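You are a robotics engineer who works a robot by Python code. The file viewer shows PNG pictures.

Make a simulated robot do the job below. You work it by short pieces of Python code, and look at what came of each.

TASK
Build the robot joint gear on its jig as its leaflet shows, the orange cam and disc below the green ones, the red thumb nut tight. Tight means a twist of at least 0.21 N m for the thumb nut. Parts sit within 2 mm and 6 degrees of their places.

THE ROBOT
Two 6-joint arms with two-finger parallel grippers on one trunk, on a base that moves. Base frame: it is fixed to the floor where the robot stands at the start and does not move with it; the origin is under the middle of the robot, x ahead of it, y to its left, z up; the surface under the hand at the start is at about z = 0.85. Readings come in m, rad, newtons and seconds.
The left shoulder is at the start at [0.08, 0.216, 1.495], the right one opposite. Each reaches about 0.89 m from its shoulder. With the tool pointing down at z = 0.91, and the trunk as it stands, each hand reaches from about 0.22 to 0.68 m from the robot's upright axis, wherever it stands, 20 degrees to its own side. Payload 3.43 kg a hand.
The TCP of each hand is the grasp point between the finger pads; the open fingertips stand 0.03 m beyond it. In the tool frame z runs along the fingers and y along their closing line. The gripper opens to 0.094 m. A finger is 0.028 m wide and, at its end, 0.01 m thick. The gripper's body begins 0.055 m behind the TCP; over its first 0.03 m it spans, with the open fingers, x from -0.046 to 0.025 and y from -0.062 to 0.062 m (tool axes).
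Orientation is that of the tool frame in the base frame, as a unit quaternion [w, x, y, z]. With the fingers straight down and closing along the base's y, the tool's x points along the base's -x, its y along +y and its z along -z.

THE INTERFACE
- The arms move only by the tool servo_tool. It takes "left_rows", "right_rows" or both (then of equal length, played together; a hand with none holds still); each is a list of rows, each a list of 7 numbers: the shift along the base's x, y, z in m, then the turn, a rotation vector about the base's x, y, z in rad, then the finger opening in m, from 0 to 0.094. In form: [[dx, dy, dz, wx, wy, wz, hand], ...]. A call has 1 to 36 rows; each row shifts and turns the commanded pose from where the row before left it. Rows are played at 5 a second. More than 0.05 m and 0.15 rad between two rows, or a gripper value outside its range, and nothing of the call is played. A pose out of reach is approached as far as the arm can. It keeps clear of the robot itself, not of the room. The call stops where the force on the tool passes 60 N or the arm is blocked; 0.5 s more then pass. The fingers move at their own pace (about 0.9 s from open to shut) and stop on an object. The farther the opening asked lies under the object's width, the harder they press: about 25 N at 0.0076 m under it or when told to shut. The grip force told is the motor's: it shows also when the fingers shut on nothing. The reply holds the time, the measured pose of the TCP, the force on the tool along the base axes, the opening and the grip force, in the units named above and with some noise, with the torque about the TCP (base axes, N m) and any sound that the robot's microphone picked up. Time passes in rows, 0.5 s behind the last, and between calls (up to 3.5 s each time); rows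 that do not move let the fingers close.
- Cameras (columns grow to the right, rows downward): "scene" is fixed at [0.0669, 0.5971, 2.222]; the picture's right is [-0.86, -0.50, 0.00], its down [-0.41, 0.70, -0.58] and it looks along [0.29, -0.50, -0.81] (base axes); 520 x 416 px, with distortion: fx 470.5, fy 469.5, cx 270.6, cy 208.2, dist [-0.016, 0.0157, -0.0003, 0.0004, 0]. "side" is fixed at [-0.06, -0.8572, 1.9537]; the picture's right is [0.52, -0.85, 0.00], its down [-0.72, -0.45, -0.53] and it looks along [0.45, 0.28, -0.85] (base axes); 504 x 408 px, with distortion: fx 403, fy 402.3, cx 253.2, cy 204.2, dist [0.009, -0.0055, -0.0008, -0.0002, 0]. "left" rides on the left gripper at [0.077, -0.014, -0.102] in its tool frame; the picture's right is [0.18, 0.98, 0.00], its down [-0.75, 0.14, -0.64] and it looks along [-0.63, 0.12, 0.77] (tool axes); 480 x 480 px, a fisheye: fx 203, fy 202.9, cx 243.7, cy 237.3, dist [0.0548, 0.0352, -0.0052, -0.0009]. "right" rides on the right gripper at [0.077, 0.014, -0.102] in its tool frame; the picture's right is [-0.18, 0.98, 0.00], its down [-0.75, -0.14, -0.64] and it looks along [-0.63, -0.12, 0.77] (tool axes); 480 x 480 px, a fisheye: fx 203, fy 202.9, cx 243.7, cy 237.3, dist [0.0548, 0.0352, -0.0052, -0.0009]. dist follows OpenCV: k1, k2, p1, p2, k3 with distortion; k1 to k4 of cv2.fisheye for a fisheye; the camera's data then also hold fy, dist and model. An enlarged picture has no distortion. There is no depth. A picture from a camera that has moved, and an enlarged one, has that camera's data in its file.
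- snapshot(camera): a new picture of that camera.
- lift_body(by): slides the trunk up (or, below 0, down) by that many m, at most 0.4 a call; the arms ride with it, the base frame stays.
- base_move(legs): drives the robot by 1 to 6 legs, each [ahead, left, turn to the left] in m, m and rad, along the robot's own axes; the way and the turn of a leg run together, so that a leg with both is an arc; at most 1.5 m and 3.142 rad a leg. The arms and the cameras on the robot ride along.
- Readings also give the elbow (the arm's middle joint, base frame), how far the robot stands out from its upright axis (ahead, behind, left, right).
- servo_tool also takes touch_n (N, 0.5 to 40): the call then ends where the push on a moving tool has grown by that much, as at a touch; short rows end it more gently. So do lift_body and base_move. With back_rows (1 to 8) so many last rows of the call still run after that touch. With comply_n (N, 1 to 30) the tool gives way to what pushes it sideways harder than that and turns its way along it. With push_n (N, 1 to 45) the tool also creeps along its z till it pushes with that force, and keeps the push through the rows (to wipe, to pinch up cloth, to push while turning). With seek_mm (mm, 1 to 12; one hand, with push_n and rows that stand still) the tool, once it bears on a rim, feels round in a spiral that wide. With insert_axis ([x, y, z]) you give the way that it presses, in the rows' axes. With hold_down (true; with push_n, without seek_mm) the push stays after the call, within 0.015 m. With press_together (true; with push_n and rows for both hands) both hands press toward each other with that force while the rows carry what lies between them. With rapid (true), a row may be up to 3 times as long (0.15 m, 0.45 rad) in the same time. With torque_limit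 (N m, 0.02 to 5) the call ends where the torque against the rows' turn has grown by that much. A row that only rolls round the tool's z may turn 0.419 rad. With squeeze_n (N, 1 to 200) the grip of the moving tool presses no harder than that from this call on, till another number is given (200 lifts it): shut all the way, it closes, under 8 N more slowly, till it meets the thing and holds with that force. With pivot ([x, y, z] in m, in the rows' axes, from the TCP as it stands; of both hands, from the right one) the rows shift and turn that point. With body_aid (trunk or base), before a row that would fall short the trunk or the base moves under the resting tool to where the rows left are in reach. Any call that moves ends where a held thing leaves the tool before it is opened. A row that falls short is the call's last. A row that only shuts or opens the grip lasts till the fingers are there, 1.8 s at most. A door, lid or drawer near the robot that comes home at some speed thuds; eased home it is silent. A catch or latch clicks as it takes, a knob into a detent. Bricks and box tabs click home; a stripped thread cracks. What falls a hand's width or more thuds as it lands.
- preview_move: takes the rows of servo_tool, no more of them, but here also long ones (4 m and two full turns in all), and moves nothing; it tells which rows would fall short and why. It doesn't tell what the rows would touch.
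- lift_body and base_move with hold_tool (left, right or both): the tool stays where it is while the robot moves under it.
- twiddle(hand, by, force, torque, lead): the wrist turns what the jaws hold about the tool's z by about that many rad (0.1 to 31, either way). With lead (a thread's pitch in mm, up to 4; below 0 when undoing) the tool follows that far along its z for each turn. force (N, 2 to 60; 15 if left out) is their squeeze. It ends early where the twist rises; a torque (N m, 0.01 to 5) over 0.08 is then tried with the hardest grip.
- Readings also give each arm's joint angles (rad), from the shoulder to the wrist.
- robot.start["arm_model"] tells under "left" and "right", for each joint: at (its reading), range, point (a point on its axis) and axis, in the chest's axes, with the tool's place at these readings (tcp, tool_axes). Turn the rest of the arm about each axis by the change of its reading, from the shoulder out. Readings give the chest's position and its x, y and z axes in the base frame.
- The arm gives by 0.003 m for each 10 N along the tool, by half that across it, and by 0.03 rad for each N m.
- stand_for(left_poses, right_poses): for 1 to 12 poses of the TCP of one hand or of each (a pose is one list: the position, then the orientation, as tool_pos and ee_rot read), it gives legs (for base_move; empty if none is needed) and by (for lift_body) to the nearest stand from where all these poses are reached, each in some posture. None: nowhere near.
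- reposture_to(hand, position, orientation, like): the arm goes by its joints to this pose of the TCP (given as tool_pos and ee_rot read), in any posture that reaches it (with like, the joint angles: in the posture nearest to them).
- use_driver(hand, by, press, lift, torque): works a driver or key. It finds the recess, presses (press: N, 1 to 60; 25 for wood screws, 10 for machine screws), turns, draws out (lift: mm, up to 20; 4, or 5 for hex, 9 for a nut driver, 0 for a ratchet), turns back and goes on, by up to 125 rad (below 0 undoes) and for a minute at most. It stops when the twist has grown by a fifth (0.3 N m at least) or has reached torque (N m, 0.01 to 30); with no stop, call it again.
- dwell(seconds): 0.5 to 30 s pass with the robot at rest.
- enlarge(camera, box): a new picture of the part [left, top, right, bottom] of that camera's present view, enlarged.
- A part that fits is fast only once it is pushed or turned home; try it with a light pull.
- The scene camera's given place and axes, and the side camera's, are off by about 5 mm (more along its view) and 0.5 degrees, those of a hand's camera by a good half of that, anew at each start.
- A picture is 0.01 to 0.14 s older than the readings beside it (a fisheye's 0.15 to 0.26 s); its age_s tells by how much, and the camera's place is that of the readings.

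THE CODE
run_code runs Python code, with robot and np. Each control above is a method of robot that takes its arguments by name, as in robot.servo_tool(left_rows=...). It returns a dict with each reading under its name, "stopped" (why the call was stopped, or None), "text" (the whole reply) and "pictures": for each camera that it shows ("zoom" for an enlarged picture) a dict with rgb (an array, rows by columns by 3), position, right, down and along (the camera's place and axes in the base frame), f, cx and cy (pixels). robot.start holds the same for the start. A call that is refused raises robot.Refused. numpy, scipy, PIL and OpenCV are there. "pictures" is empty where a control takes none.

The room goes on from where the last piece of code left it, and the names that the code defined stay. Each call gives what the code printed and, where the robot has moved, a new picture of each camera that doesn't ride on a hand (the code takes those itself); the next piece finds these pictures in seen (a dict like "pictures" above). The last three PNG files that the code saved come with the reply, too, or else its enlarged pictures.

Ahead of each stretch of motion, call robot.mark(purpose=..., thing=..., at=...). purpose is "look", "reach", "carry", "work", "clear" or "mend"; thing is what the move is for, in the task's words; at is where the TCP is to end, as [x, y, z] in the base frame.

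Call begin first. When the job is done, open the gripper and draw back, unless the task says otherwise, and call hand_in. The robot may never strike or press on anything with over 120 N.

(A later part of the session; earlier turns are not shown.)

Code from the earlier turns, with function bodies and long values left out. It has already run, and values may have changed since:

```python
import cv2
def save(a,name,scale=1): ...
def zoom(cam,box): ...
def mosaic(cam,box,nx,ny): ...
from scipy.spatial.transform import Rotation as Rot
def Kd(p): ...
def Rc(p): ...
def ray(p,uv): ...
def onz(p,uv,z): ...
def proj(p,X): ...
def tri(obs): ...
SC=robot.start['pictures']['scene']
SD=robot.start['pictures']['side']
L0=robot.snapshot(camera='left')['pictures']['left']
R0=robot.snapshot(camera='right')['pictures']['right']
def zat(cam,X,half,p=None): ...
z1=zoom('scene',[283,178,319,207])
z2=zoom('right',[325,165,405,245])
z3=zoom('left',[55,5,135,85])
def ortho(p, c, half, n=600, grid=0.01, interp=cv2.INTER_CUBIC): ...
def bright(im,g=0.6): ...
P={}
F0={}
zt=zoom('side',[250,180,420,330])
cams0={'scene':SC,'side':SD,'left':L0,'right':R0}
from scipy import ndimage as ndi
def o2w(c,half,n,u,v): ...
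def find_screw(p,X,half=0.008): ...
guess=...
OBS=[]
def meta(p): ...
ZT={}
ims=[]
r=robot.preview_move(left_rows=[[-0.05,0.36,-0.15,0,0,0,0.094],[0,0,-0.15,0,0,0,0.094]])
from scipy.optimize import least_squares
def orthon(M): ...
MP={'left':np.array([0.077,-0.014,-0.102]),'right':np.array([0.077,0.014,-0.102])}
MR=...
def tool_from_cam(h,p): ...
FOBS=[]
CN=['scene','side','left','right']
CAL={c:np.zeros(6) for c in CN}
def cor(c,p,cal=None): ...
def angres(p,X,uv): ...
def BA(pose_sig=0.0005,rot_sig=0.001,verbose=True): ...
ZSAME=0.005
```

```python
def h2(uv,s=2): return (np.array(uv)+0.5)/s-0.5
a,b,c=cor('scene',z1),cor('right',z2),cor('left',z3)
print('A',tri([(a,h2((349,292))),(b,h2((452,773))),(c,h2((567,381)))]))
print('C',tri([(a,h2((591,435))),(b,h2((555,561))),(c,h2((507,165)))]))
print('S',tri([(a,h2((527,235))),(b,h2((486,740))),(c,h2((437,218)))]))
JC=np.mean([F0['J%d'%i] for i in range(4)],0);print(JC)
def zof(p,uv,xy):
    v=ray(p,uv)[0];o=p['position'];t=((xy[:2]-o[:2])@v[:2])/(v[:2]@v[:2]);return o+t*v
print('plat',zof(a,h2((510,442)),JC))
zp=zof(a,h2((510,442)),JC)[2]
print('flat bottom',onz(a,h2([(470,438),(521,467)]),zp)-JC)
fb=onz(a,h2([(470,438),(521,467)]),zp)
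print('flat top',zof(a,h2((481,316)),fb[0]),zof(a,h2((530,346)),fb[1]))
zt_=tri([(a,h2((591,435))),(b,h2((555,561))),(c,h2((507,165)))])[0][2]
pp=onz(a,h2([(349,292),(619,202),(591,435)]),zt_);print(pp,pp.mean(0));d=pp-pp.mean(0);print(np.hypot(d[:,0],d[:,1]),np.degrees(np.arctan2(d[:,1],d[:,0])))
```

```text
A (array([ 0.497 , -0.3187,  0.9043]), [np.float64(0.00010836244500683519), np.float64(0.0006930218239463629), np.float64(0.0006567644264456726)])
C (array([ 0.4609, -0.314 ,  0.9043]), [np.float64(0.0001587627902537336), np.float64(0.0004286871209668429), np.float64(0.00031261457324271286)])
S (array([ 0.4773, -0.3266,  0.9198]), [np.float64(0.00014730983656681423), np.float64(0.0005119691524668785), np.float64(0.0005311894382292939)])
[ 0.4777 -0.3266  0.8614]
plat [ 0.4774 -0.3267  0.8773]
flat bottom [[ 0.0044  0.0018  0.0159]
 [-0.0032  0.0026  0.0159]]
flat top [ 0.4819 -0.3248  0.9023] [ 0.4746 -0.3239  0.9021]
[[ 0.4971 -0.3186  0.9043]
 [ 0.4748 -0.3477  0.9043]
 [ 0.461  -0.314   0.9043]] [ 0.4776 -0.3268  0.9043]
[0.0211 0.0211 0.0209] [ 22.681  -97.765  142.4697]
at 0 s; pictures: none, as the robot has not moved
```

```python
D=np.pi/180
def circ(c,r,a0=0,a1=360,n=40):
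    t=np.linspace(a0*D,a1*D,n,endpoint=(a1-a0<360))
    N=np.c_[np.cos(t),np.sin(t),0*t]; return np.array(c)+r*N,N
def e2(a): return np.array([np.cos(a),np.sin(a),0.])
def seg(c,ang,hl,n=12):
    N=e2(ang);T=e2(ang+np.pi/2);s=np.linspace(-hl,hl,n)[:,None]
    return np.array(c)+s*T,np.tile(N,(n,1))
def cat(*cs): return np.vstack([c[0] for c in cs]),np.vstack([c[1] for c in cs])
def cyc(c,valley,R=0.0355,rp=0.0035,e=0.002,n=108):
    t=np.linspace(0,2*np.pi,n,endpoint=False)
    z=R*np.exp(1j*t)-e*np.exp(10j*t);dz=1j*R*np.exp(1j*t)-10j*e*np.exp(10j*t);nn=-1j*dz/abs(dz)
    z=(z-rp*nn)*np.exp(1j*valley);nn=nn*np.exp(1j*valley)
    return np.array(c)+np.c_[z.real,z.imag,0*t],np.c_[nn.real,nn.imag,0*t]
def edges(p,X,N,rng,blur=1.0):
    s=np.linspace(-rng,rng,41)
    pts=(X[:,None,:]+s[None,:,None]*N[:,None,:]);uv=proj(p,pts.reshape(-1,3))
    if '_g' not in p: p['_g']=cv2.GaussianBlur(np.sqrt(p['rgb'].astype(np.float32)),(0,0),blur)
    g=p['_g'];H,W=g.shape[:2]
    pr=np.stack([ndi.map_coordinates(g[...,k],[uv[:,1],uv[:,0]],order=3,mode='nearest',prefilter=False) for k in range(3)],-1).reshape(len(X),41,3)
    gr=np.linalg.norm(np.gradient(pr,axis=1),axis=2)
    k=gr[:,1:-1].argmax(1)+1;i=np.arange(len(X))
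    a,b,c=gr[i,k-1],gr[i,k],gr[i,k+1];off=np.clip(0.5*(a-c)/(a-2*b+c-1e-9),-.5,.5)
    uvr=uv.reshape(len(X),41,2);step=np.linalg.norm(uvr[:,21]-uvr[:,20],axis=1)
    st=b/step
    ok=(k>1)&(k<39)&(uvr[:,20,0]>2)&(uvr[:,20,0]<W-3)&(uvr[:,20,1]>2)&(uvr[:,20,1]<H-3)&(st>0.08)
    return proj(p,X+((k+off-20)*rng/20)[:,None]*N),ok
def fit(views,model,x0,sig,rngs=(0.002,0.001,0.0006,0.0005),mask=None):
    x0=np.array(x0,float);sig=np.array(sig,float);x=x0.copy();fr=sig>0
    for rng in rngs:
        E=[]
        for p in views:
            X,N=model(x,p);uv,ok=edges(p,X,N,rng)
            if mask is not None: ok&=mask(p,X)
            E.append((ray(p,uv),ok,uv))
        def f(y):
            xx=x.copy();xx[fr]=y;r=[]
            for p,(v,ok,uv) in zip(views,E):
                X,N=model(xx,p);o=p['position'];Y=o+v*((X[:,2]-o[2])/v[:,2])[:,None]
                r.append((((Y-X)*N).sum(1))[ok]/0.0001)
            return np.r_[np.concatenate(r),(y-x0[fr])/sig[fr]]
        s=least_squares(f,x[fr],loss='cauchy',f_scale=max(1,rng/0.0005),x_scale=np.minimum(sig[fr],0.01));x[fr]=s.x
    global LASTE;LASTE=E
    print('fit',np.round(x,5),'n',len(s.fun),'med %.3f mm'%(np.median(abs(s.fun))*0.1))
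    return x
def show(p,X,s=1.5,extra=None,g=0.7):
    im=cv2.resize(bright(p['rgb'],g),None,fx=s,fy=s,interpolation=cv2.INTER_CUBIC)
    for pts,col in((X,(255,0,255)),(extra,(0,255,255))):
        if pts is None: continue
        for u,v in (proj(p,pts)+0.5)*s-0.5:
            if abs(u)<5000 and abs(v)<5000: cv2.circle(im,(int(u*16),int(v*16)),18,col,-1,cv2.LINE_AA,4)
    return im
def tile(ims,nx):
    H=max(i.shape[0] for i in ims);W=max(i.shape[1] for i in ims)
    ims=[np.pad(i,((0,H-i.shape[0]),(0,W-i.shape[1]),(0,0))) for i in ims]
    while len(ims)%nx: ims.append(ims[0]*0)
    return np.vstack([np.hstack(ims[i:i+nx]) for i in range(0,len(ims),nx)])
def look(cam,X,r):
    p={'scene':SC,'side':SD}.get(cam)
    if p is None: p=robot.snapshot(camera=cam)['pictures'][cam]
    q=cor(cam,p);half=max(6,r/np.linalg.norm(np.array(X)-q['position'])*p['f'])
    z=zat(cam,X,half,q);o=cor(cam,z);o['raw']=meta(z);o['cam']=cam;return o
# x: cx,cy,z,flat angle,R,ecc(+ hole toward flat),rh,flat dist
def m_cam(x,p=None):
    c=x[:3];h=c+x[5]*e2(x[3]);a=x[3]/D
    return cat(circ(c,x[4],n=48),circ(h,x[6],a+65,a+295,24),seg(h+x[7]*e2(x[3]),x[3],0.003,16))
def m_disc(x,p=None):
    c=x[:3]
    return cat(cyc(c,x[3]+x[8],rp=x[4]),circ(c,x[5]),*[circ(c+x[7]*e2(x[3]+k*120*D),x[6],n=24) for k in range(3)])
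def m_ring(x,p=None):
    c=x[:3]
    return cat(circ(c,x[4],n=80),*[circ(c+x[5]*e2(x[3]+k*36*D),x[6],x[3]/D+k*36+90,x[3]/D+k*36+270,n=9) for k in range(10)],*[circ(c,x[7],x[3]/D+k*36+9,x[3]/D+k*36+27,n=4) for k in range(10)])
def m_two(x,p=None): return cat(circ(x[:3],x[3]),circ(x[:3],x[4],n=24))
sd=cor('side',SD)
for n,uv,z in [('ocam',(328.3,309.8),0.86),('odisc',(360.4,303.5),0.86),('ring',(386,271.3),0.87),('cover',(275.7,246),0.853),('gcam',(125.2,154.3),0.86),('gdisc',(73.1,94.1),0.86),('nut',(120,132.3),0.865)]:
    P[n]=onz(sd,uv,z)
ims=[];FT={}
for n,cams,r,m,x0,sg in [('ocam',['side','scene'],0.02,m_cam,[-86*D,0.011,0.002,0.0053,0.0033],[.2,.001,.001,.001,.001]),
  ('gcam',['side','scene','left'],0.02,m_cam,[172*D,0.011,-0.002,0.0053,0.0033],[.2,.001,.001,.001,.001]),
  ('odisc',['side','scene'],0.05,m_disc,[180.5*D,0.0035,0.0113,0.0067,0.021,0],[.2,.001,.001,.001,.001,.1]),
  ('gdisc',['side','scene','left'],0.05,m_disc,[85.5*D,0.0035,0.0113,0.0067,0.021,20*D],[.2,.001,.001,.001,.001,.1]),
  ('ring',['side','scene'],0.065,m_ring,[-17*D,0.046,0.0355,0.003,0.0375],[.2,.001,.001,.001,.001])]:
    vs=[look(c,P[n],r) for c in cams]
    FT[n]=fit(vs,m,np.r_[P[n],x0],[.01,.01,.01]+sg);print(n,FT[n][3]/D)
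    ims+=[show(v,m(FT[n])[0],0.9) for v in vs]
save(tile(ims,4),'a.png')
```

```text
fit [ 0.3352 -0.8642  0.8581 -1.5047  0.011   0.002   0.0051  0.0034] n 139 med 0.026 mm
ocam -86.21153701058645
fit [ 0.4637 -0.0251  0.858   2.9897  0.011  -0.0019  0.0051  0.0037] n 246 med 0.043 mm
gcam 171.29630133686462
fit [ 0.3986 -0.9334  0.8563  3.1565  0.0034  0.0113  0.0067  0.021  -0.0005] n 448 med 0.055 mm
odisc 180.85281439832139
fit [0.5856 0.3405 0.858  1.4817 0.0034 0.0112 0.0067 0.021  0.348 ] n 639 med 0.075 mm
gdisc 84.89332055444997
fit [ 0.519  -0.958   0.868  -0.2946  0.046   0.036   0.0035  0.0375] n 267 med 0.060 mm
ring -16.878964046191467
at 0 s; pictures: a.png
```

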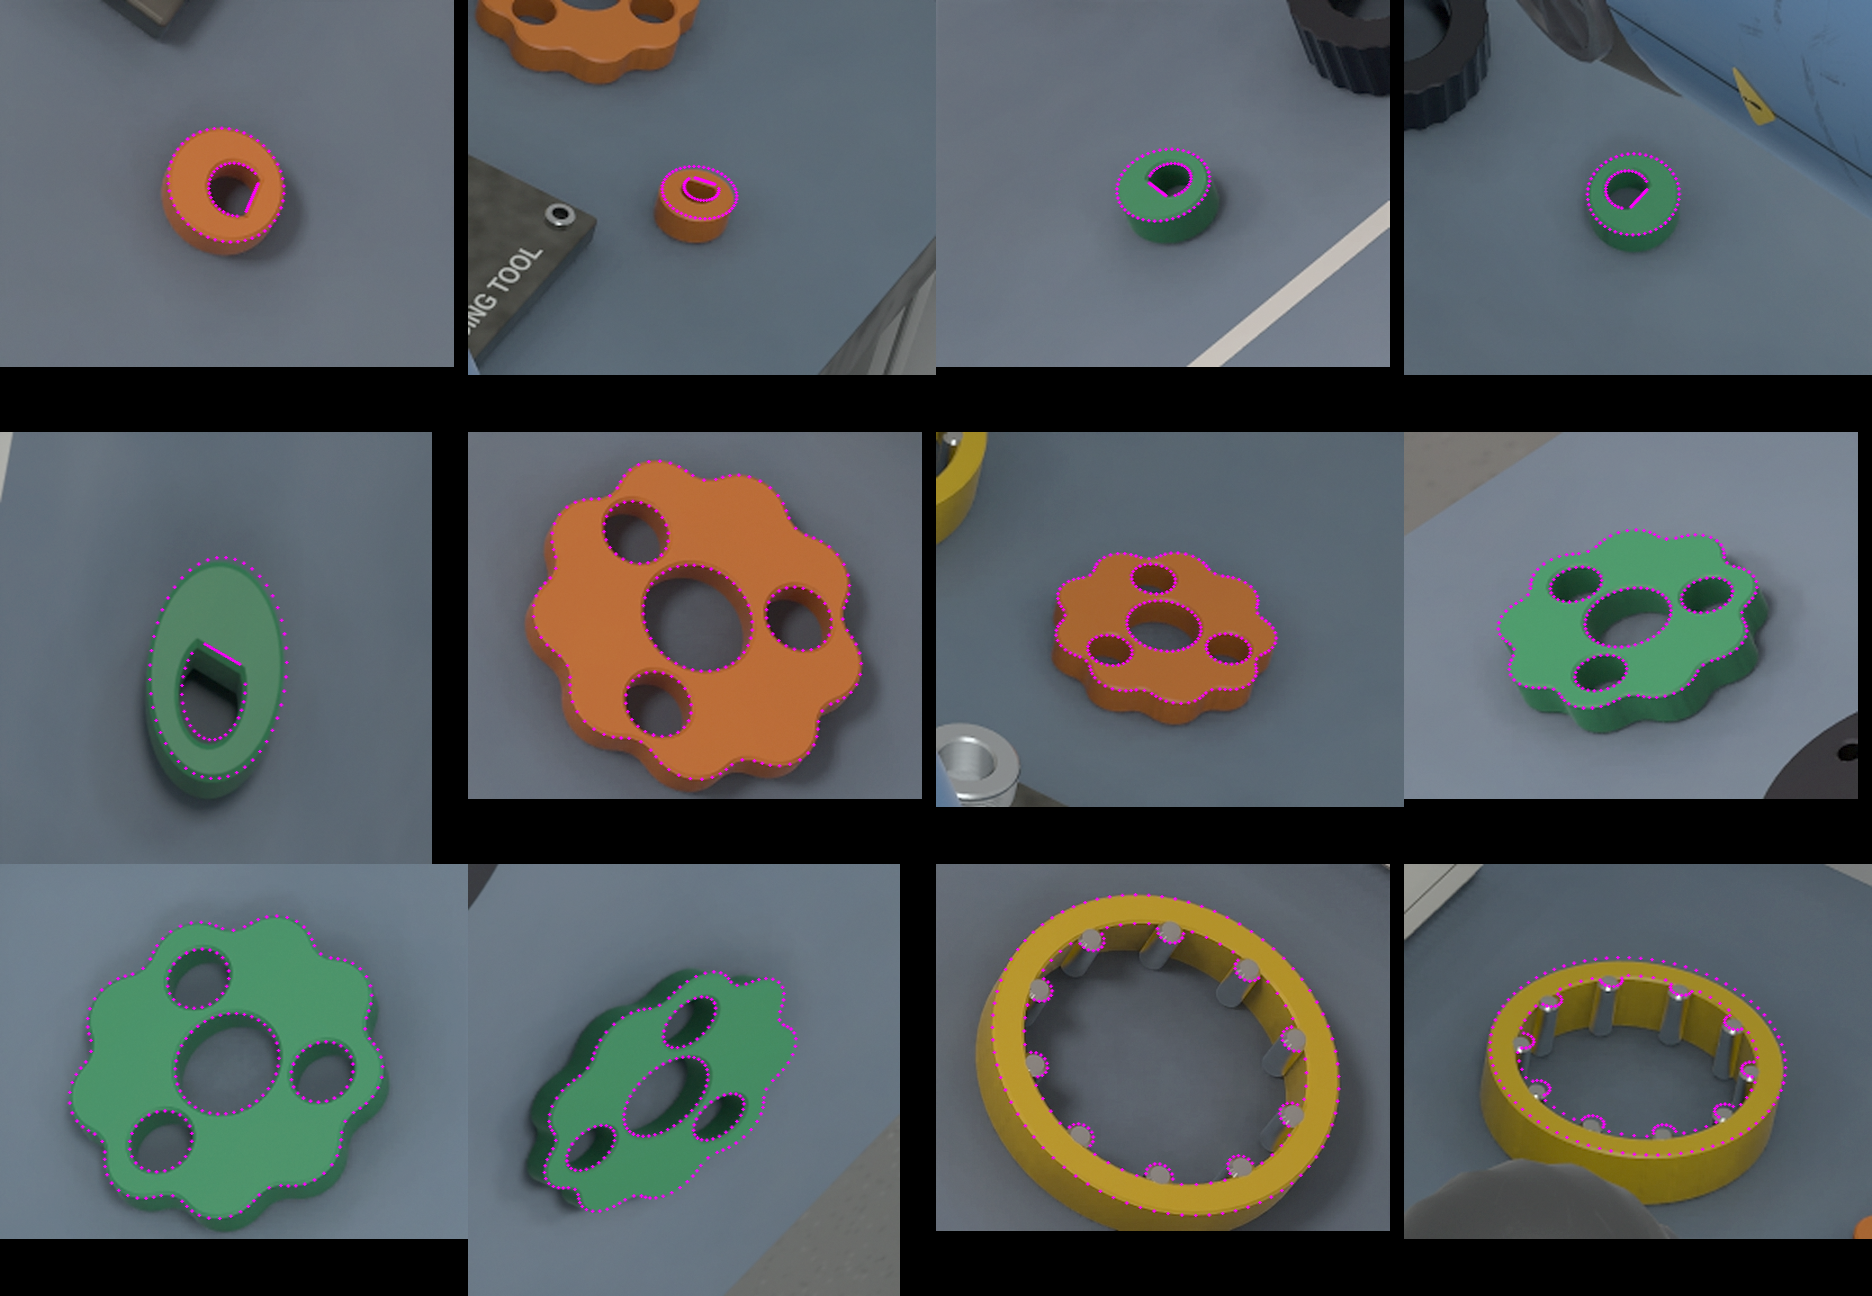

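```python
RD=Rot.from_quat([0,1,0,0])
def Ry(yaw): return Rot.from_euler('z',yaw,degrees=True)*RD
def Q(yaw): q=Ry(yaw).as_quat(); return [float(q[3]),*map(float,q[:3])]
def pose(x,y,z,yaw): return [x,y,z]+Q(yaw)
LP=[pose(0.4637,-0.025,0.88,-8),pose(0.5856,0.3405,0.88,20),pose(0.5856,0.3405,0.97,20),pose(0.526,0.053,0.88,0),pose(0.478,-0.327,0.98,-98),pose(0.478,-0.327,0.91,-98)]
RP=[pose(0.335,-0.864,0.88,-146),pose(0.3986,-0.933,0.88,-50),pose(0.519,-0.958,0.885,-50),pose(0.519,-0.958,0.98,-50),pose(0.433,-0.64,0.885,-20),pose(0.478,-0.327,0.98,22),pose(0.478,-0.327,0.91,22),pose(0.62,-0.30,0.895,0)]
print(robot.stand_for(left_poses=LP,right_poses=RP))
za=zoom('side',[0,220,220,398]);save(bright(za['rgb']),'a.png',2)
zb=zoom('scene',[260,240,480,416]);save(bright(zb['rgb']),'b.png',2)
zc=zoom('side',[280,230,500,408]);save(bright(zc['rgb']),'c.png',2)
print(onz(sd,[(233,262),(382,380),(29,107),(479,216)],0.849))
sc=cor('scene',SC)
print(tri([(sc,(263,43)),(sd,(345,105))]),tri([(sc,(328,11)),(sd,(485,181))]),tri([(sc,(262,74)),(sd,(320,102))]))
```

```text
{'stopped': None, 'text': 'legs: None\nby: None', 'legs': None, 'by': None, 'pictures': {}}
[[ 0.3218 -0.5601  0.849 ]
 [ 0.246  -1.0596  0.849 ]
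 [ 0.4541  0.4421  0.849 ]
 [ 0.8592 -1.1405  0.849 ]]
(array([ 0.8053, -0.6533,  1.1573]), [np.float64(0.026401677002756765), np.float64(0.026401677002756696)]) (array([ 0.7523, -1.0592,  1.1089]), [np.float64(0.0027851259241965234), np.float64(0.0027851259241965846)]) (array([ 0.7827, -0.5754,  1.1131]), [np.float64(0.0029150569778950627), np.float64(0.0029150569778947396)])
at 0 s; pictures: scene, side, a.png, b.png, c.png
```

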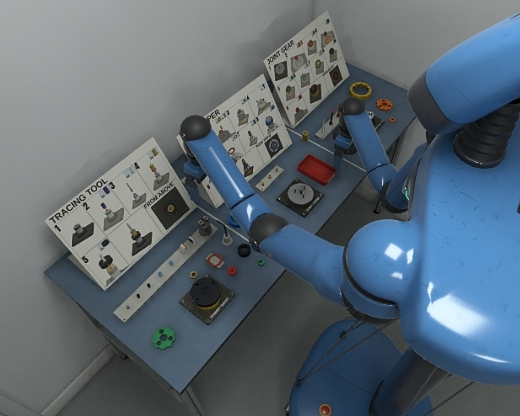

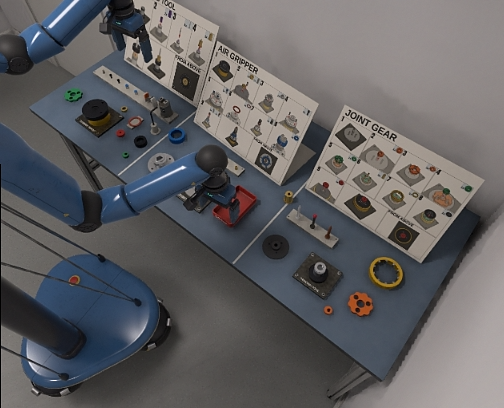

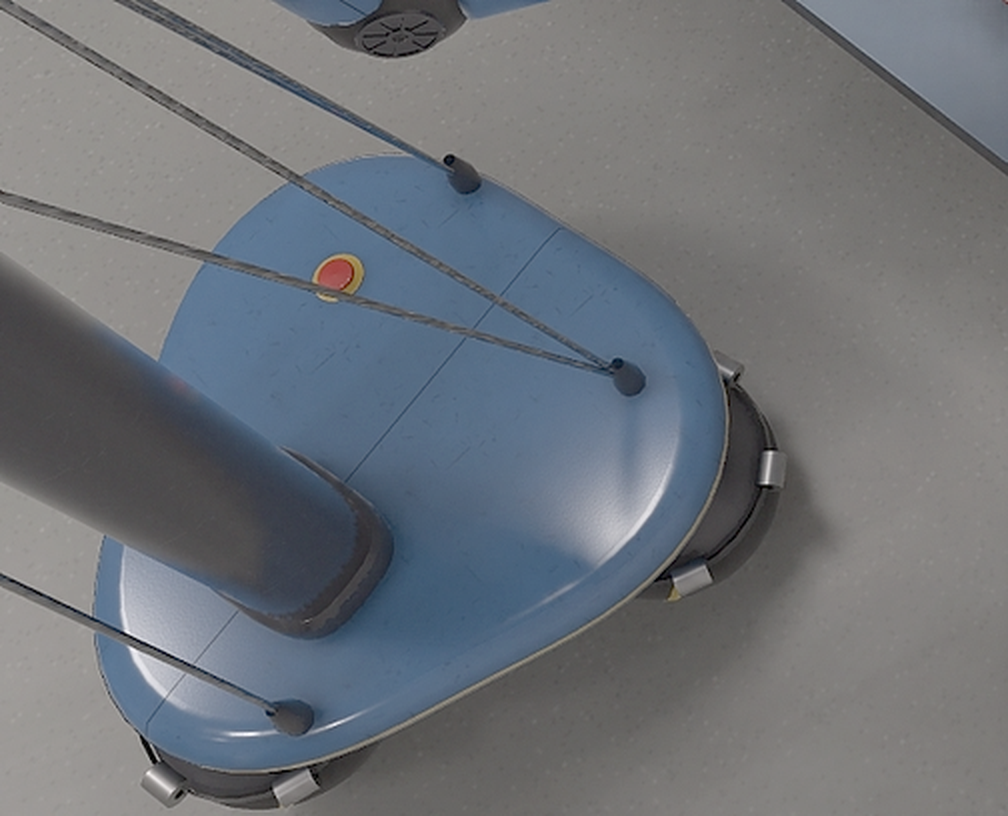

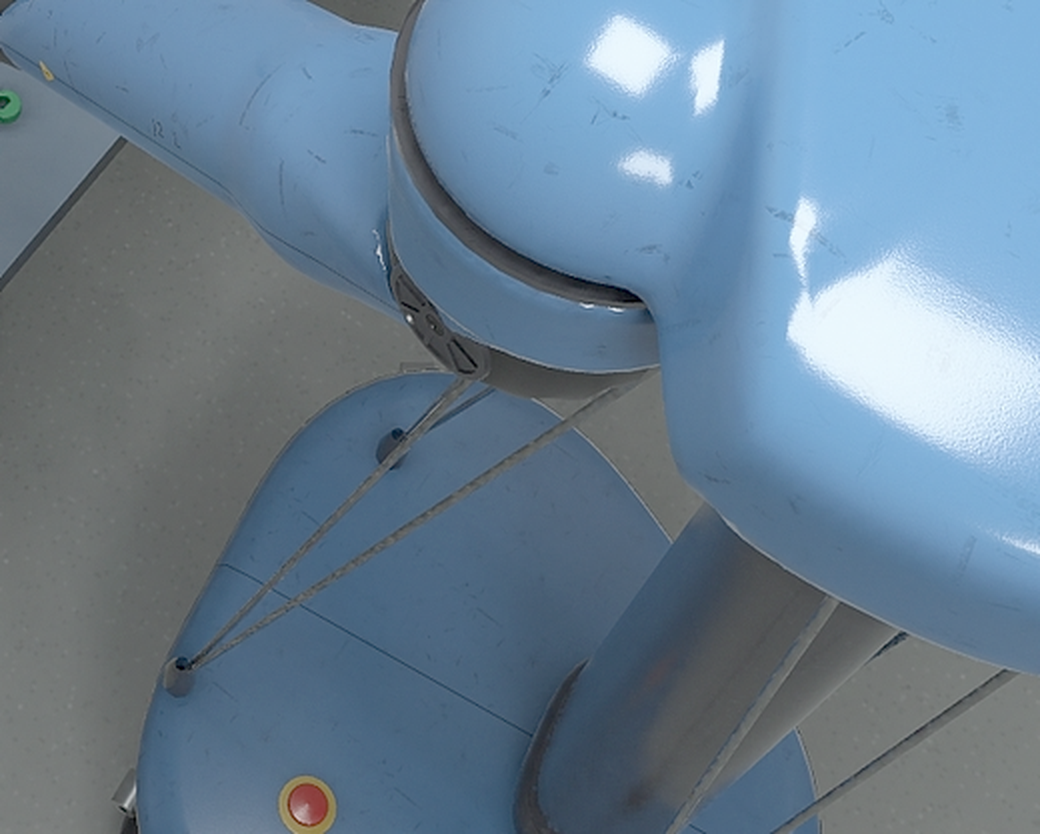

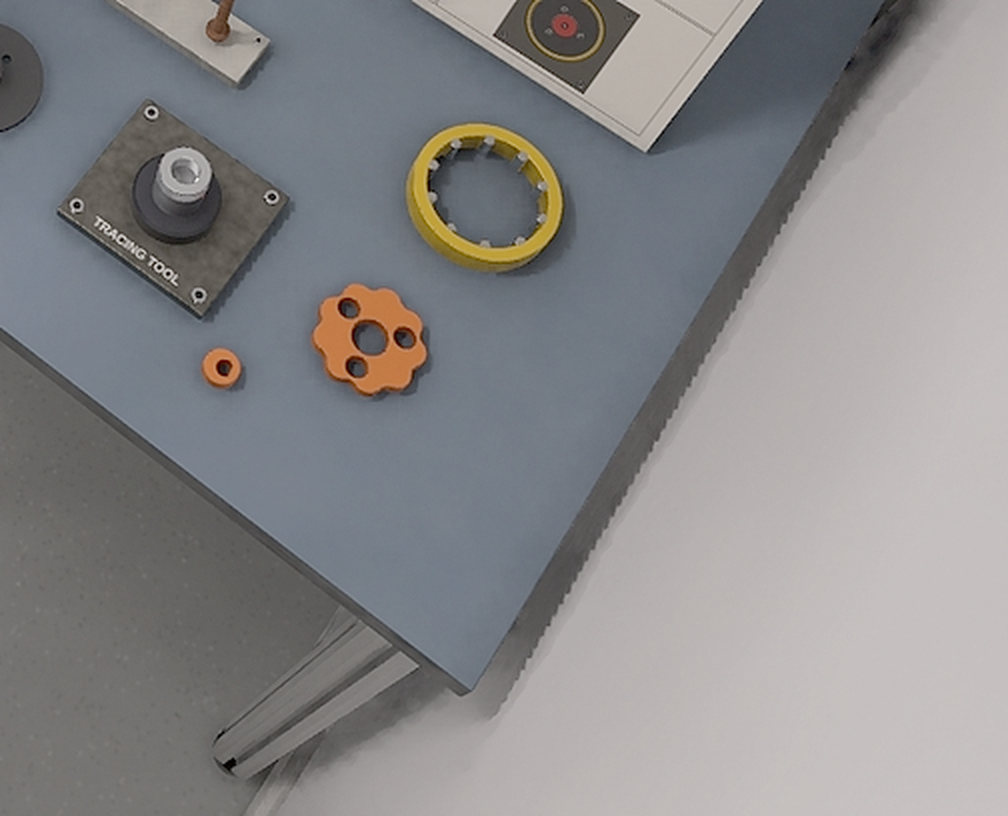

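```python
AM=robot.start['arm_model']
def FK(h,q):
    m=AM[h];T=np.eye(4)
    for i in range(7):
        a=np.array(m['axis'][i]);n=np.linalg.norm(a)
        if n<0.5: continue
        R=Rot.from_rotvec(a/n*(q[i]-m['at'][i])).as_matrix();p=np.array(m['point'][i]);M=np.eye(4);M[:3,:3]=R;M[:3,3]=p-R@p;T=T@M
    return T[:3,:3]@m['tcp']+T[:3,3],T[:3,:3]@orthon(np.array(m['tool_axes']).T)
def IK(h,X,yaw,base,zc):
    Rb=Rot.from_euler('z',base[2]).as_matrix();Xl=Rb.T@(np.array(X)-[base[0],base[1],zc])
    s=np.array(AM[h]['point'][1]);w=Xl+[0,0,0.205]-s;az=np.arctan2(w[1],w[0]);r=np.hypot(w[0],w[1]);d=np.linalg.norm(w)
    P_=np.array(AM['right']['point']);u=P_[3]-P_[1];f=P_[5]-P_[3];l1=np.linalg.norm(u);l2=np.linalg.norm(f)
    o1=np.arctan2(np.hypot(*u[:2]),-u[2])-0.15115;o2=np.arctan2(np.hypot(*f[:2]),-f[2])-1.885
    if d>l1+l2: return 'far %.3f'%(d-l1-l2)
    g=np.arctan2(r,-w[2]);a1=g-np.arccos((l1**2+d*d-l2**2)/(2*l1*d));a2=g+np.arccos((l2**2+d*d-l1**2)/(2*l2*d))
    q2=a1-o1;q4=a2-o2-q2
    return np.round([az,q2,q4,-(q2+q4),yaw*D-base[2]-az,d],3)
print(IK('right',[0.3922,-0.4753,1.0],0,(0,0,0),1.495))
sc=cor('scene',SC);sd=cor('side',SD)
print('anchor',tri([(cor('side',za),h2((620,362))),(cor('scene',zb),h2((397,434)))]))
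for base,zc in [((0.13,-0.315,-0.05),1.495),((0.13,-0.315,-0.05),1.44),((0.16,-0.315,-0.05),1.46)]:
    print(base,zc)
    for h,PP in(('left',LP),('right',RP)):
        for p in PP:
            yaw=(Rot.from_quat([*p[4:],p[3]])*RD.inv()).as_rotvec()[2]/D
            print(' ',h,p[:3],round(yaw),IK(h,p[:3],yaw,base,zc))
print(robot.stand_for(left_poses=[LP[1]],right_poses=[RP[2]])['text'])
print(robot.stand_for(left_poses=[LP[0]]+LP[3:],right_poses=RP)['text'])
print(robot.stand_for(left_poses=LP,right_poses=RP[:2]+RP[4:])['text'])
```

```text
[-0.693  0.156  1.726 -1.882  0.693  0.499]
anchor (array([ 0.1531, -0.1608,  0.32  ]), [np.float64(0.0011107364204891623), np.float64(0.0011107364204891407)])
(0.13, -0.315, -0.05) 1.495
  left [0.4637, -0.025, 0.88] -8 [ 0.362 -0.267  1.794 -1.527 -0.451  0.483]
  left [0.5856, 0.3405, 0.88] 20 far 0.022
  left [0.5856, 0.3405, 0.97] 20 [ 0.932  0.702  0.772 -1.474 -0.533  0.658]
  left [0.526, 0.053, 0.88] 0 [ 0.523 -0.027  1.567 -1.539 -0.473  0.535]
  left [0.478, -0.327, 0.98] -98 [-0.665 -0.031  1.885 -1.854 -0.996  0.461]
  left [0.478, -0.327, 0.91] -98 [-0.665 -0.042  1.677 -1.635 -0.996  0.511]
  right [0.335, -0.864, 0.88] -146 [-1.129  0.01   1.525 -1.535 -1.369  0.544]
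  right [0.3986, -0.933, 0.88] -50 [-1.056  0.276  1.184 -1.46   0.234  0.606]
  right [0.519, -0.958, 0.885] -50 [-0.874  0.615  0.651 -1.266  0.051  0.668]
  right [0.519, -0.958, 0.98] -50 [-0.874  0.518  1.125 -1.643  0.051  0.615]
  right [0.433, -0.64, 0.885] -20 [-0.374 -0.266  1.808 -1.543  0.075  0.48 ]
  right [0.478, -0.327, 0.98] 22 [ 0.688 -0.013  1.865 -1.852 -0.254  0.466]
  right [0.478, -0.327, 0.91] 22 [ 0.688 -0.024  1.657 -1.633 -0.254  0.515]
  right [0.62, -0.3, 0.895] 0 [ 0.557  0.386  1.069 -1.455 -0.507  0.623]
(0.13, -0.315, -0.05) 1.44
  left [0.4637, -0.025, 0.88] -8 [ 0.362 -0.278  1.976 -1.698 -0.451  0.438]
  left [0.5856, 0.3405, 0.88] 20 [ 0.932  0.769  0.53  -1.299 -0.533  0.676]
  left [0.5856, 0.3405, 0.97] 20 [ 0.932  0.674  0.996 -1.67  -0.533  0.633]
  left [0.526, 0.053, 0.88] 0 [ 0.523 -0.037  1.749 -1.713 -0.473  0.494]
  left [0.478, -0.327, 0.98] -98 [-0.665  0.008  2.02  -2.028 -0.996  0.426]
  left [0.478, -0.327, 0.91] -98 [-0.665 -0.037  1.844 -1.807 -0.996  0.471]
  right [0.335, -0.864, 0.88] -146 [-1.129  0.     1.709 -1.709 -1.369  0.504]
  right [0.3986, -0.933, 0.88] -50 [-1.056  0.253  1.391 -1.644  0.234  0.57 ]
  right [0.519, -0.958, 0.885] -50 [-0.874  0.535  0.971 -1.506  0.051  0.636]
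  right [0.519, -0.958, 0.98] -50 [-0.874  0.525  1.285 -1.811  0.051  0.589]
  right [0.433, -0.64, 0.885] -20 [-0.374 -0.275  1.988 -1.714  0.075  0.434]
  right [0.478, -0.327, 0.98] 22 [ 0.688  0.025  2.    -2.025 -0.254  0.431]
  right [0.478, -0.327, 0.91] 22 [ 0.688 -0.019  1.824 -1.805 -0.254  0.476]
  right [0.62, -0.3, 0.895] 0 [ 0.557  0.36   1.281 -1.642 -0.507  0.59 ]
(0.16, -0.315, -0.05) 1.46
  left [0.4637, -0.025, 0.88] -8 [ 0.402 -0.356  1.972 -1.616 -0.492  0.439]
  left [0.5856, 0.3405, 0.88] 20 [ 0.974  0.692  0.61  -1.302 -0.575  0.671]
  left [0.5856, 0.3405, 0.97] 20 [ 0.974  0.605  1.056 -1.661 -0.575  0.625]
  left [0.526, 0.053, 0.88] 0 [ 0.566 -0.109  1.762 -1.653 -0.516  0.491]
  left [0.478, -0.327, 0.98] -98 [-0.726 -0.069  2.038 -1.969 -0.934  0.421]
  left [0.478, -0.327, 0.91] -98 [-0.726 -0.102  1.849 -1.746 -0.934  0.47 ]
  right [0.335, -0.864, 0.88] -146 [-1.209 -0.028  1.677 -1.649 -1.289  0.511]
  right [0.3986, -0.933, 0.88] -50 [-1.118  0.219  1.374 -1.594  0.295  0.573]
  right [0.519, -0.958, 0.885] -50 [-0.92   0.482  0.996 -1.477  0.098  0.633]
  right [0.519, -0.958, 0.98] -50 [-0.92   0.464  1.323 -1.787  0.098  0.583]
  right [0.433, -0.64, 0.885] -20 [-0.428 -0.349  1.983 -1.633  0.129  0.436]
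  right [0.478, -0.327, 0.98] 22 [ 0.744 -0.055  2.023 -1.968 -0.31   0.425]
  right [0.478, -0.327, 0.91] 22 [ 0.744 -0.088  1.834 -1.746 -0.31   0.474]
  right [0.62, -0.3, 0.895] 0 [ 0.589  0.284  1.332 -1.615 -0.539  0.581]
legs: [[0.225, -0.3, 0.0], [0.0, 0.0, -0.262]]
by: -0.2
legs: [[0.15, -0.375, 0.0]]
by: 0.0
legs: None
by: None
at 0 s; pictures: scene, side
```

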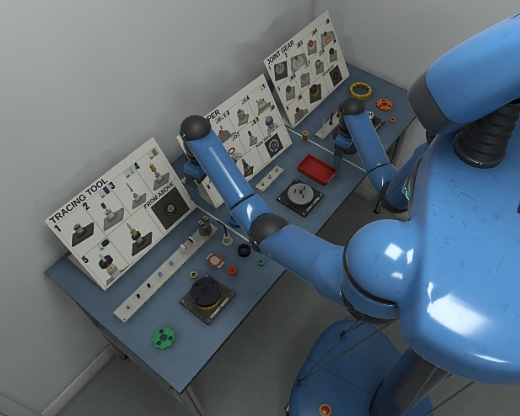

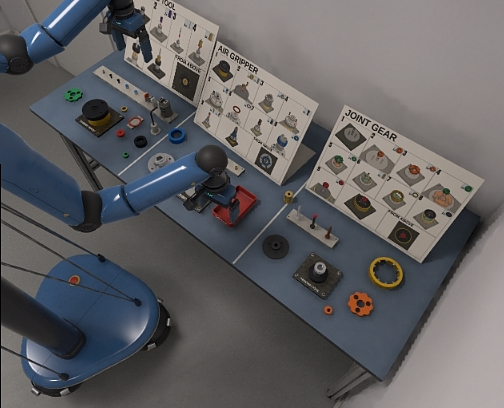

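```python
LOG=[];LAST=dict(robot.start)
GAP={'left':0.094,'right':0.094}
def rd(r,h):
    q=r[h+'_ee_rot'];return np.array(r[h+'_tool_pos']),Rot.from_quat([*q[1:],q[0]])
def cur(h):
    p=robot.snapshot(camera=h)['pictures'][h];t,R=tool_from_cam(h,p);return t,Rot.from_matrix(R)
def ypr(R):
    M=(R*RD.inv());return M.as_euler('zyx',degrees=True)
def rep(r,hs=('left','right')):
    global LAST;LAST=r;LOG.append({k:v for k,v in r.items() if k!='pictures'})
    print('t',r.get('clock'),'stopped',r['stopped'],{k:v for k,v in r.items() if k not in robot.start})
    for h in ([hs] if isinstance(hs,str) else hs):
        t,R=rd(r,h);tc,Rc_=cur(h)
        print(' ',h,'read',t,ypr(R).round(2),'cam',tc,ypr(Rc_).round(2),'F',r[h+'_contact_force'],'T',r[h+'_ft_torque'],'gap',r[h+'_finger_gap'],r[h+'_finger_force'])
    print('  base',r['robot x, y, heading'],r['chest position'])
    return r
def plan(h,wps,Rg=None,gap=None,v=0.045,w=0.14,rr=0.04,rspan=(0,1),gspan=(0,0.6),start=None,acc=0.012):
    p0,R0_=start if start is not None else cur(h)
    pts=[np.array(p0)]+[np.array(x,float) for x in wps];path=[pts[0]]
    for i in range(1,len(pts)-1):
        a,b,c=pts[i-1:i+2];la,lc=np.linalg.norm(b-a),np.linalg.norm(c-b)
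        ra=min(rr,la*(0.7 if i==1 else 0.5));rc=min(rr,lc*(0.7 if i==len(pts)-2 else 0.5))
        A=b+(a-b)/la*ra;C=b+(c-b)/lc*rc
        path+=[(1-t)**2*A+2*t*(1-t)*b+t*t*C for t in np.linspace(0,1,12)]
    path=np.array(path+[pts[-1]]);s=np.r_[0,np.cumsum(np.linalg.norm(np.diff(path,axis=0),axis=1)+1e-9)];L=s[-1]
    if Rg is not None and not isinstance(Rg,Rot): Rg=Ry(Rg)
    rv=np.zeros(3) if Rg is None else (Rg*R0_.inv()).as_rotvec();ang=np.linalg.norm(rv)
    u=np.linspace(0,1,2001);fr=np.clip((u-rspan[0])/(rspan[1]-rspan[0]),0,1)
    cost=np.r_[0,np.cumsum(np.maximum(np.diff(u)*L/v,np.diff(fr)*ang/w))];C=cost[-1]
    na=max(1.,v/acc)
    for n in range(2,200):
        k=np.arange(n)+0.5;sp=np.minimum(1,np.minimum(k,n-k)/na)
        if sp.sum()>=C: break
    uu=np.interp(np.r_[0,np.cumsum(sp)]/sp.sum()*C,cost,u)
    X=np.stack([np.interp(uu*L,s,path[:,k]) for k in range(3)],1);f=np.interp(uu,u,fr)
    g0=GAP[h];g1=g0 if gap is None else gap
    g=np.where(uu[1:]>=gspan[0],g1,g0)
    return [[*map(float,d),*map(float,rv*df),float(gg)] for d,df,gg in zip(np.diff(X,axis=0),np.diff(f),g)]
def run(h,rows,**kw):
    for i in range(0,len(rows),36):
        r=robot.servo_tool(**{h+'_rows':rows[i:i+36]},**kw)
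        GAP[h]=rows[i:i+36][-1][6]
        if r['stopped']: break
    return rep(r,h)
def prev(h,rows): 
    t=robot.preview_move(**{h+'_rows':rows[:36]})['text'];print(len(rows),'rows:',t);return t
rows=plan('left',[[0.60,0.0,1.12],[0.44,0.10,1.0]],-8)
t=prev('left',rows);print(np.array(rows))
```

```text
11 rows: every row is in reach
[[-0.0027  0.0014 -0.0045 -0.      0.     -0.0026  0.094 ]
 [-0.0082  0.0043 -0.0136 -0.0001  0.0001 -0.0077  0.094 ]
 [-0.014   0.0073 -0.0223 -0.0001  0.0001 -0.0129  0.094 ]
 [-0.023   0.0132 -0.0276 -0.0002  0.0002 -0.0181  0.094 ]
 [-0.0286  0.0176 -0.0236 -0.0002  0.0002 -0.0194  0.094 ]
 [-0.0294  0.0184 -0.022  -0.0002  0.0002 -0.0194  0.094 ]
 [-0.0294  0.0184 -0.022  -0.0002  0.0002 -0.0194  0.094 ]
 [-0.0274  0.0171 -0.0206 -0.0002  0.0002 -0.0181  0.094 ]
 [-0.0196  0.0122 -0.0147 -0.0001  0.0001 -0.0129  0.094 ]
 [-0.0118  0.0073 -0.0088 -0.0001  0.0001 -0.0077  0.094 ]
 [-0.0039  0.0024 -0.0029 -0.      0.     -0.0026  0.094 ]]
at 0 s; pictures: scene, side
```

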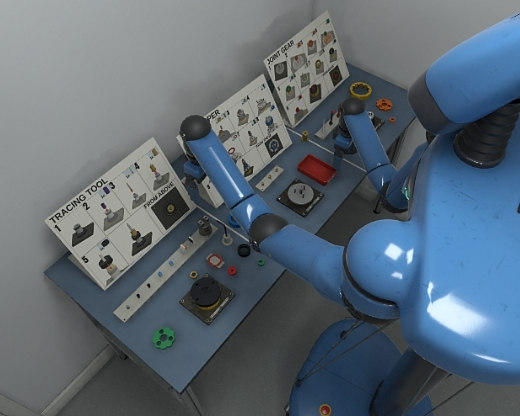

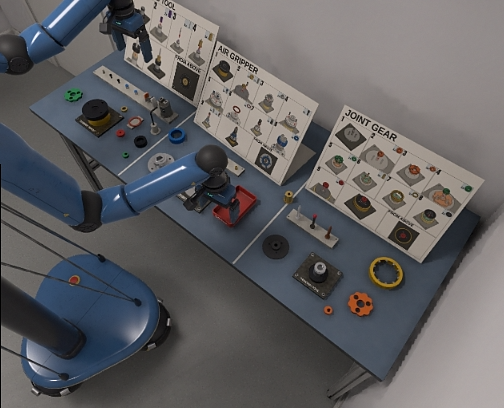

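```python
def mb(u,v): return (240+u/8.406-0.5,85+v/8.42-0.5)
def ma(u,v): return (110+u/8.406-0.5,215+v/8.42-0.5)
def mc(u,v): return (50+u/8.4-0.5,55+v/8.4-0.5)
ztc=cor('side',zt)
for n,a,b in [('stylus1',(711,282),(156,68)),('stylus2',(777,214),(197,94)),('stylus3',(842,153),(241,124)),('holder',(1095,240),(212,238)),('brass',(548,403),(127,38))]:
    print(n,tri([(sc,mb(*a)),(ztc,b)]))
for n,a,b in [('key',(905,48),(902,437)),('wrist',(803,640),(375,444)),('grip',(805,18),(975,390)),('blacknut',(1126,285),(757,712)),('nut',(1025,465),(588,650))]:
    print(n,tri([(sc,ma(*a)),(sd,mc(*b))]))
print('flange',tri([(sd,mc(918,865)),(cor('left',L0),h2((350,80)))]))
ims=[]
vs=[look(c,P['nut'],0.025) for c in('side','scene','left')]
FT['nut']=fit(vs,m_two,np.r_[tri([(sc,ma(1025,465)),(sd,mc(588,650))])[0],0.014,0.003],[.01]*3+[.002,.001]);ims+=[show(v,m_two(FT['nut'])[0],1) for v in vs]
def m_cover(x,p=None):
    c=x[:3];return cat(circ(c,x[4],n=60),*[circ(c+0.021*e2(x[3]+k*120*D),x[5],n=16) for k in range(3)],circ(c+[0,0,x[6]],x[7]),circ(c+[0,0,x[6]],x[8],n=24))
vs=[look(c,P['cover'],0.055) for c in('side','right')]
FT['cover']=fit(vs,m_cover,np.r_[P['cover'][:2],0.851,-24*D,0.041,0.003,0.011,0.0135,0.0055],[.01]*3+[.2,.002,.001,.004,.002,.001],rngs=(.003,.002,.002,.001,.0006));ims+=[show(v,m_cover(FT['cover'])[0],1) for v in vs]
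SL=[]
for a,b in [((190,822),(832,882)),((250,764),(729,847)),((308,706),(624,808))]:
    X,e=tri([(sc,mb(*a)),(cor('left',z3),h2(b))]);print('sleeve',X,e);SL.append(X)
for c in('scene','left'):
    for X in SL[:2]: ims.append(show(look(c,X,0.015),None,1))
save(tile(ims,3),'a.png')
```

```text
stylus1 (array([ 0.5504, -0.6539,  0.9359]), [np.float64(0.0013712479069129186), np.float64(0.0013712479069129873)])
stylus2 (array([ 0.5428, -0.7074,  0.9381]), [np.float64(0.0012941445983763466), np.float64(0.001294144598376366)])
stylus3 (array([ 0.5356, -0.7634,  0.9351]), [np.float64(0.0010240319955191418), np.float64(0.0010240319955190384)])
holder (array([ 0.4142, -0.7934,  0.9117]), [np.float64(0.0016905991405609417), np.float64(0.0016905991405610924)])
brass (array([ 0.6007, -0.5949,  0.8835]), [np.float64(0.0015505250368801132), np.float64(0.0015505250368799345)])
key (array([ 0.641 , -0.0462,  0.9462]), [np.float64(0.0001768891018005182), np.float64(0.00017688910180069497)])
wrist (array([0.5451, 0.1694, 0.9121]), [np.float64(0.00046100065340033236), np.float64(0.00046100065340051434)])
grip (array([ 0.6884, -0.0447,  0.9331]), [np.float64(0.0007682370959746627), np.float64(0.0007682370959745055)])
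blacknut (array([ 0.5361, -0.0338,  0.8716]), [np.float64(0.0005679989448439525), np.float64(0.0005679989448438208)])
nut (array([0.5281, 0.052 , 0.8683]), [np.float64(0.001218917403178189), np.float64(0.0012189174031780907)])
flange (array([ 0.4942, -0.1568,  0.8945]), [np.float64(0.00031253184344286796), np.float64(0.0003125318434429828)])
fit [0.528  0.0513 0.8643 0.0148 0.0033] n 179 med 0.118 mm
fit [ 0.4308 -0.6435  0.8513 -0.4283  0.0412  0.0028  0.01    0.0139  0.0053] n 310 med 0.109 mm
sleeve [ 0.6205 -0.2973  0.8834] [np.float64(0.0004998317771968983), np.float64(0.0004998317771969087)]
sleeve [ 0.6162 -0.3418  0.8786] [np.float64(0.00012636526832178997), np.float64(0.00012636526832197851)]
sleeve [ 0.6106 -0.3833  0.8775] [np.float64(0.000711167928388525), np.float64(0.0007111679283887019)]
at 0 s; pictures: a.png
```

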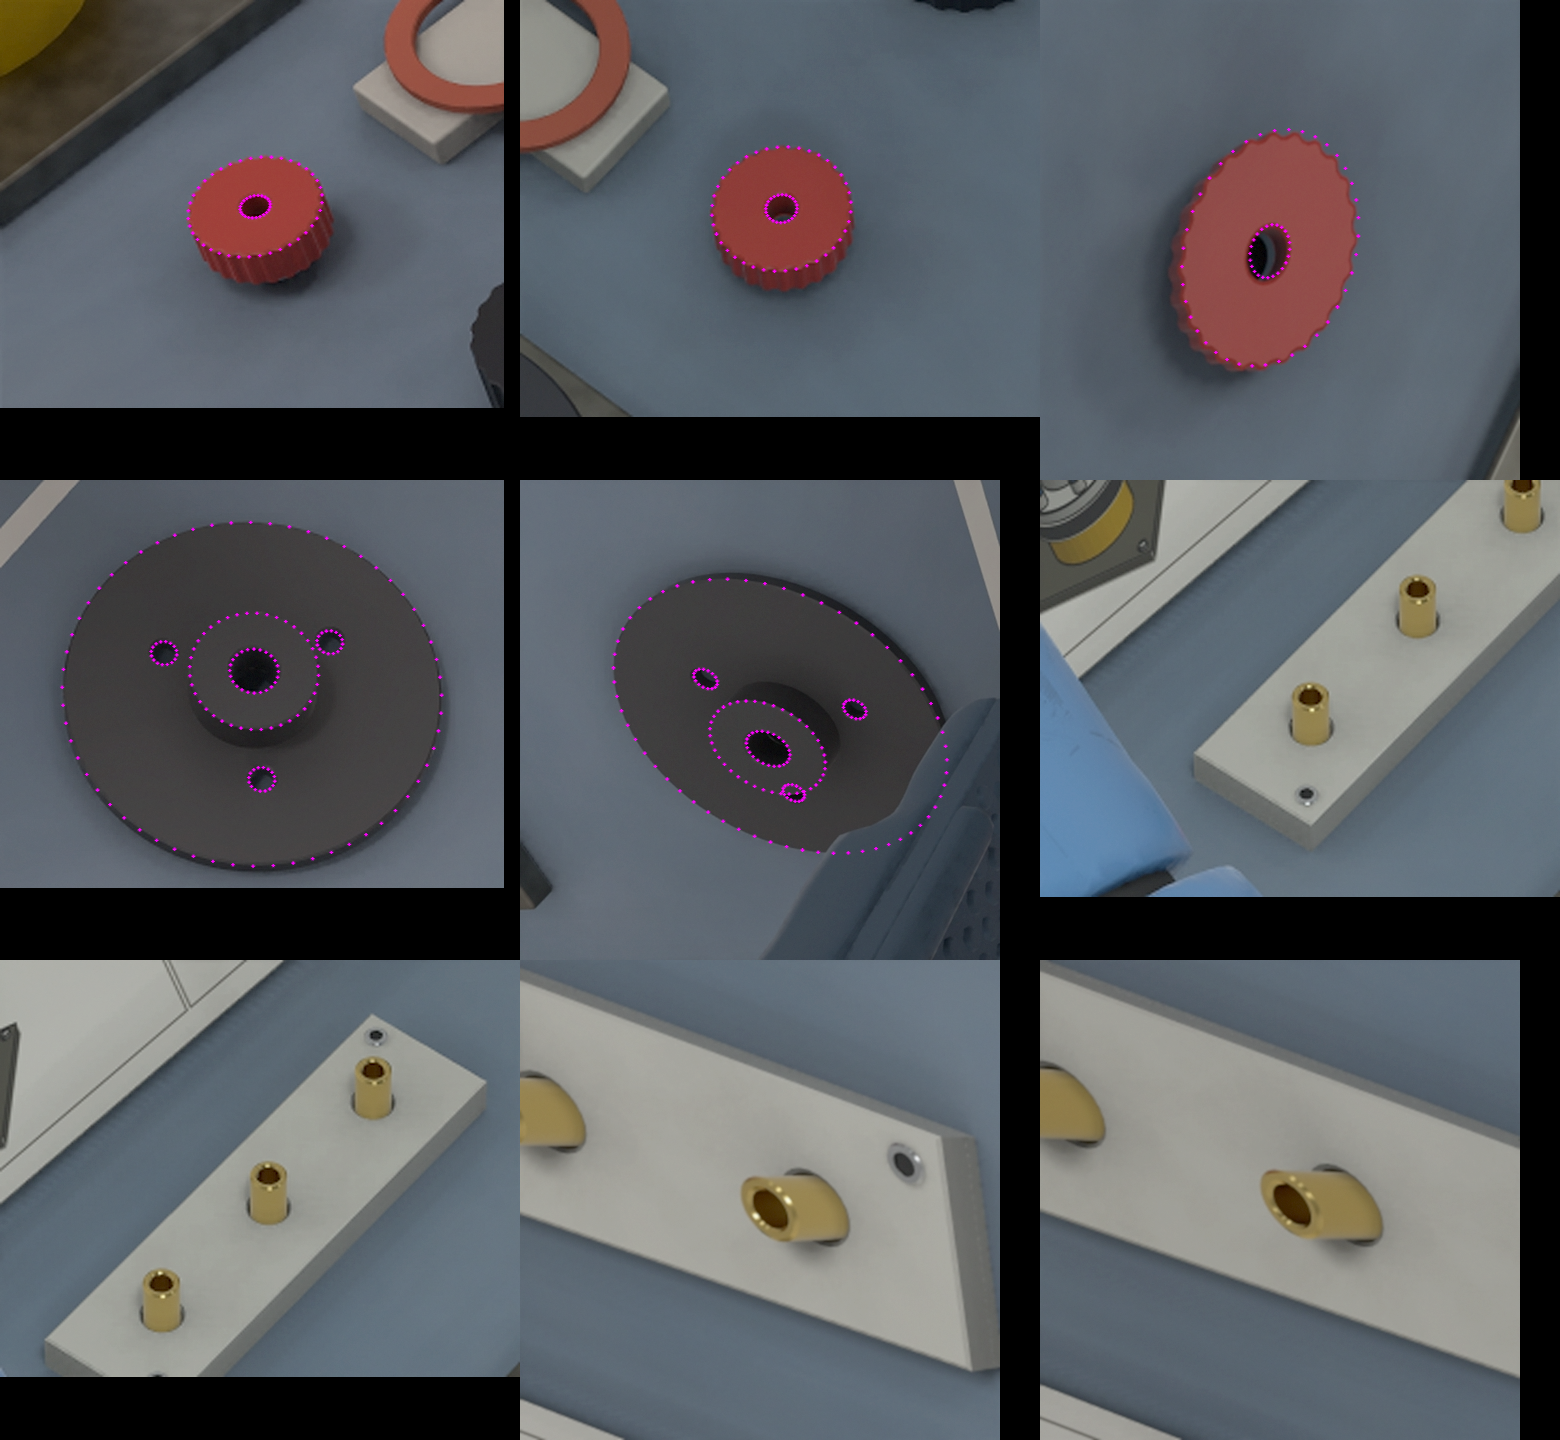

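```python
def add_screws(cam,names=None,minsc=0.5,maxang=62,maxd=0.5,add=True):
    p={'scene':SC,'side':SD}.get(cam)
    hand=p is None
    if hand: p=robot.snapshot(camera=cam)['pictures'][cam]
    q=cor(cam,p);ims=[];out=[]
    for n in (names or sorted(F0)):
        X=F0[n];d=X-q['position'];L=np.linalg.norm(d)
        if hand and (d@q['along']/L<np.cos(maxang*D) or L>maxd or -d[2]/L<0.45): continue
        if any(o[0]==cam and o[3]==n and np.allclose(o[1]['position'],p['position'],atol=1e-6) for o in OBS): continue
        z=look(cam,X,0.016);uv,s,im=find_screw(z,X)
        e=onz(z,uv,X[2])-X
        good=s>minsc and np.linalg.norm(e)<0.004
        cv2.putText(im,cam+n+(' ok' if good else ''),(2,14),0,0.5,(255,255,0));ims.append(im)
        if good:
            print(cam,n,round(float(s),2),e[:2]*1000);out.append((cam,z['raw'],uv,n))
    if add: OBS.extend(out)
    return ims
robot.mark(purpose='reach',thing='green cam',at=[0.44,0.10,1.0])
r=run('left',rows)
print(r['text'])
ims=add_screws('left')+add_screws('side')+add_screws('right');save(tile(ims,8),'a.png')
print(cur('right')[0],ypr(cur('right')[1]))
```

```text
t 2.6 stopped None {"left joints allow a turn about the tool's z of": [3.142, -2.793]}
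  left read [0.4397 0.1018 0.9996] [-7.91  0.11  0.12] cam [0.439  0.1004 0.9995] [-7.87  0.05  0.14] F [0.3, -0.2, -0.2] T [0.0, 0.01, 0.04] gap 0.094 0.2
  base [0.0004, -0.0, 0.001] [0.0011, 0.0001, 1.4951]
clock: 2.6
left_tool_pos: [0.4397, 0.1018, 0.9996]
left_ee_rot: [-0.001, 0.069, 0.998, 0.001]
left_contact_force: [0.3, -0.2, -0.2]
left_ft_torque: [0.0, 0.01, 0.04]
left_finger_gap: 0.094
left_finger_force: 0.2
left_joint angles: [-0.309, 0.079, 0.0, 1.826, -0.002, -1.906, 0.169]
left_elbow: [0.1403, 0.1997, 1.1374]
right_tool_pos: [0.3924, -0.4754, 0.9997]
right_ee_rot: [0.0, 0.001, 1.0, 0.0]
right_contact_force: [0.3, -0.6, 0.5]
right_ft_torque: [0.01, 0.02, 0.01]
right_finger_gap: 0.094
right_finger_force: 0.0
right_joint angles: [0.693, 0.152, 0.0, 1.731, 0.0, -1.883, -0.691]
right_elbow: [0.1514, -0.2736, 1.1432]
left joints allow a turn about the tool's z of: [3.142, -2.793]
trunk travel left (down, up): [-0.826, 0.014]
robot x, y, heading: [0.0004, -0.0, 0.001]
stands out: [0.488, 0.337, 0.304, 0.536]
chest position: [0.0011, 0.0001, 1.4951]
chest axes: [[1.0, 0.0, -0.0003], [0.0, 1.0, 0.0001], [0.0003, -0.0001, 1.0]]
left W1 2.1 [-3.2535 -0.9065]
left W2 1.5 [-3.2176 -1.9347]
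right J1 1.46 [-0.3698 -0.0398]
right J2 1.65 [-0.4384 -0.3483]
right J3 2.0 [-0.7251 -0.207 ]
right T0 1.76 [-0.3021  0.8259]
right T1 1.31 [0.1899 1.2402]
right T2 1.75 [-0.0484  1.2195]
right T3 1.73 [-0.0953  0.8948]
[ 0.3909 -0.4734  0.9984] [-0.0526 -0.0413  0.0731]
at 3 s; pictures: scene, side, a.png
```

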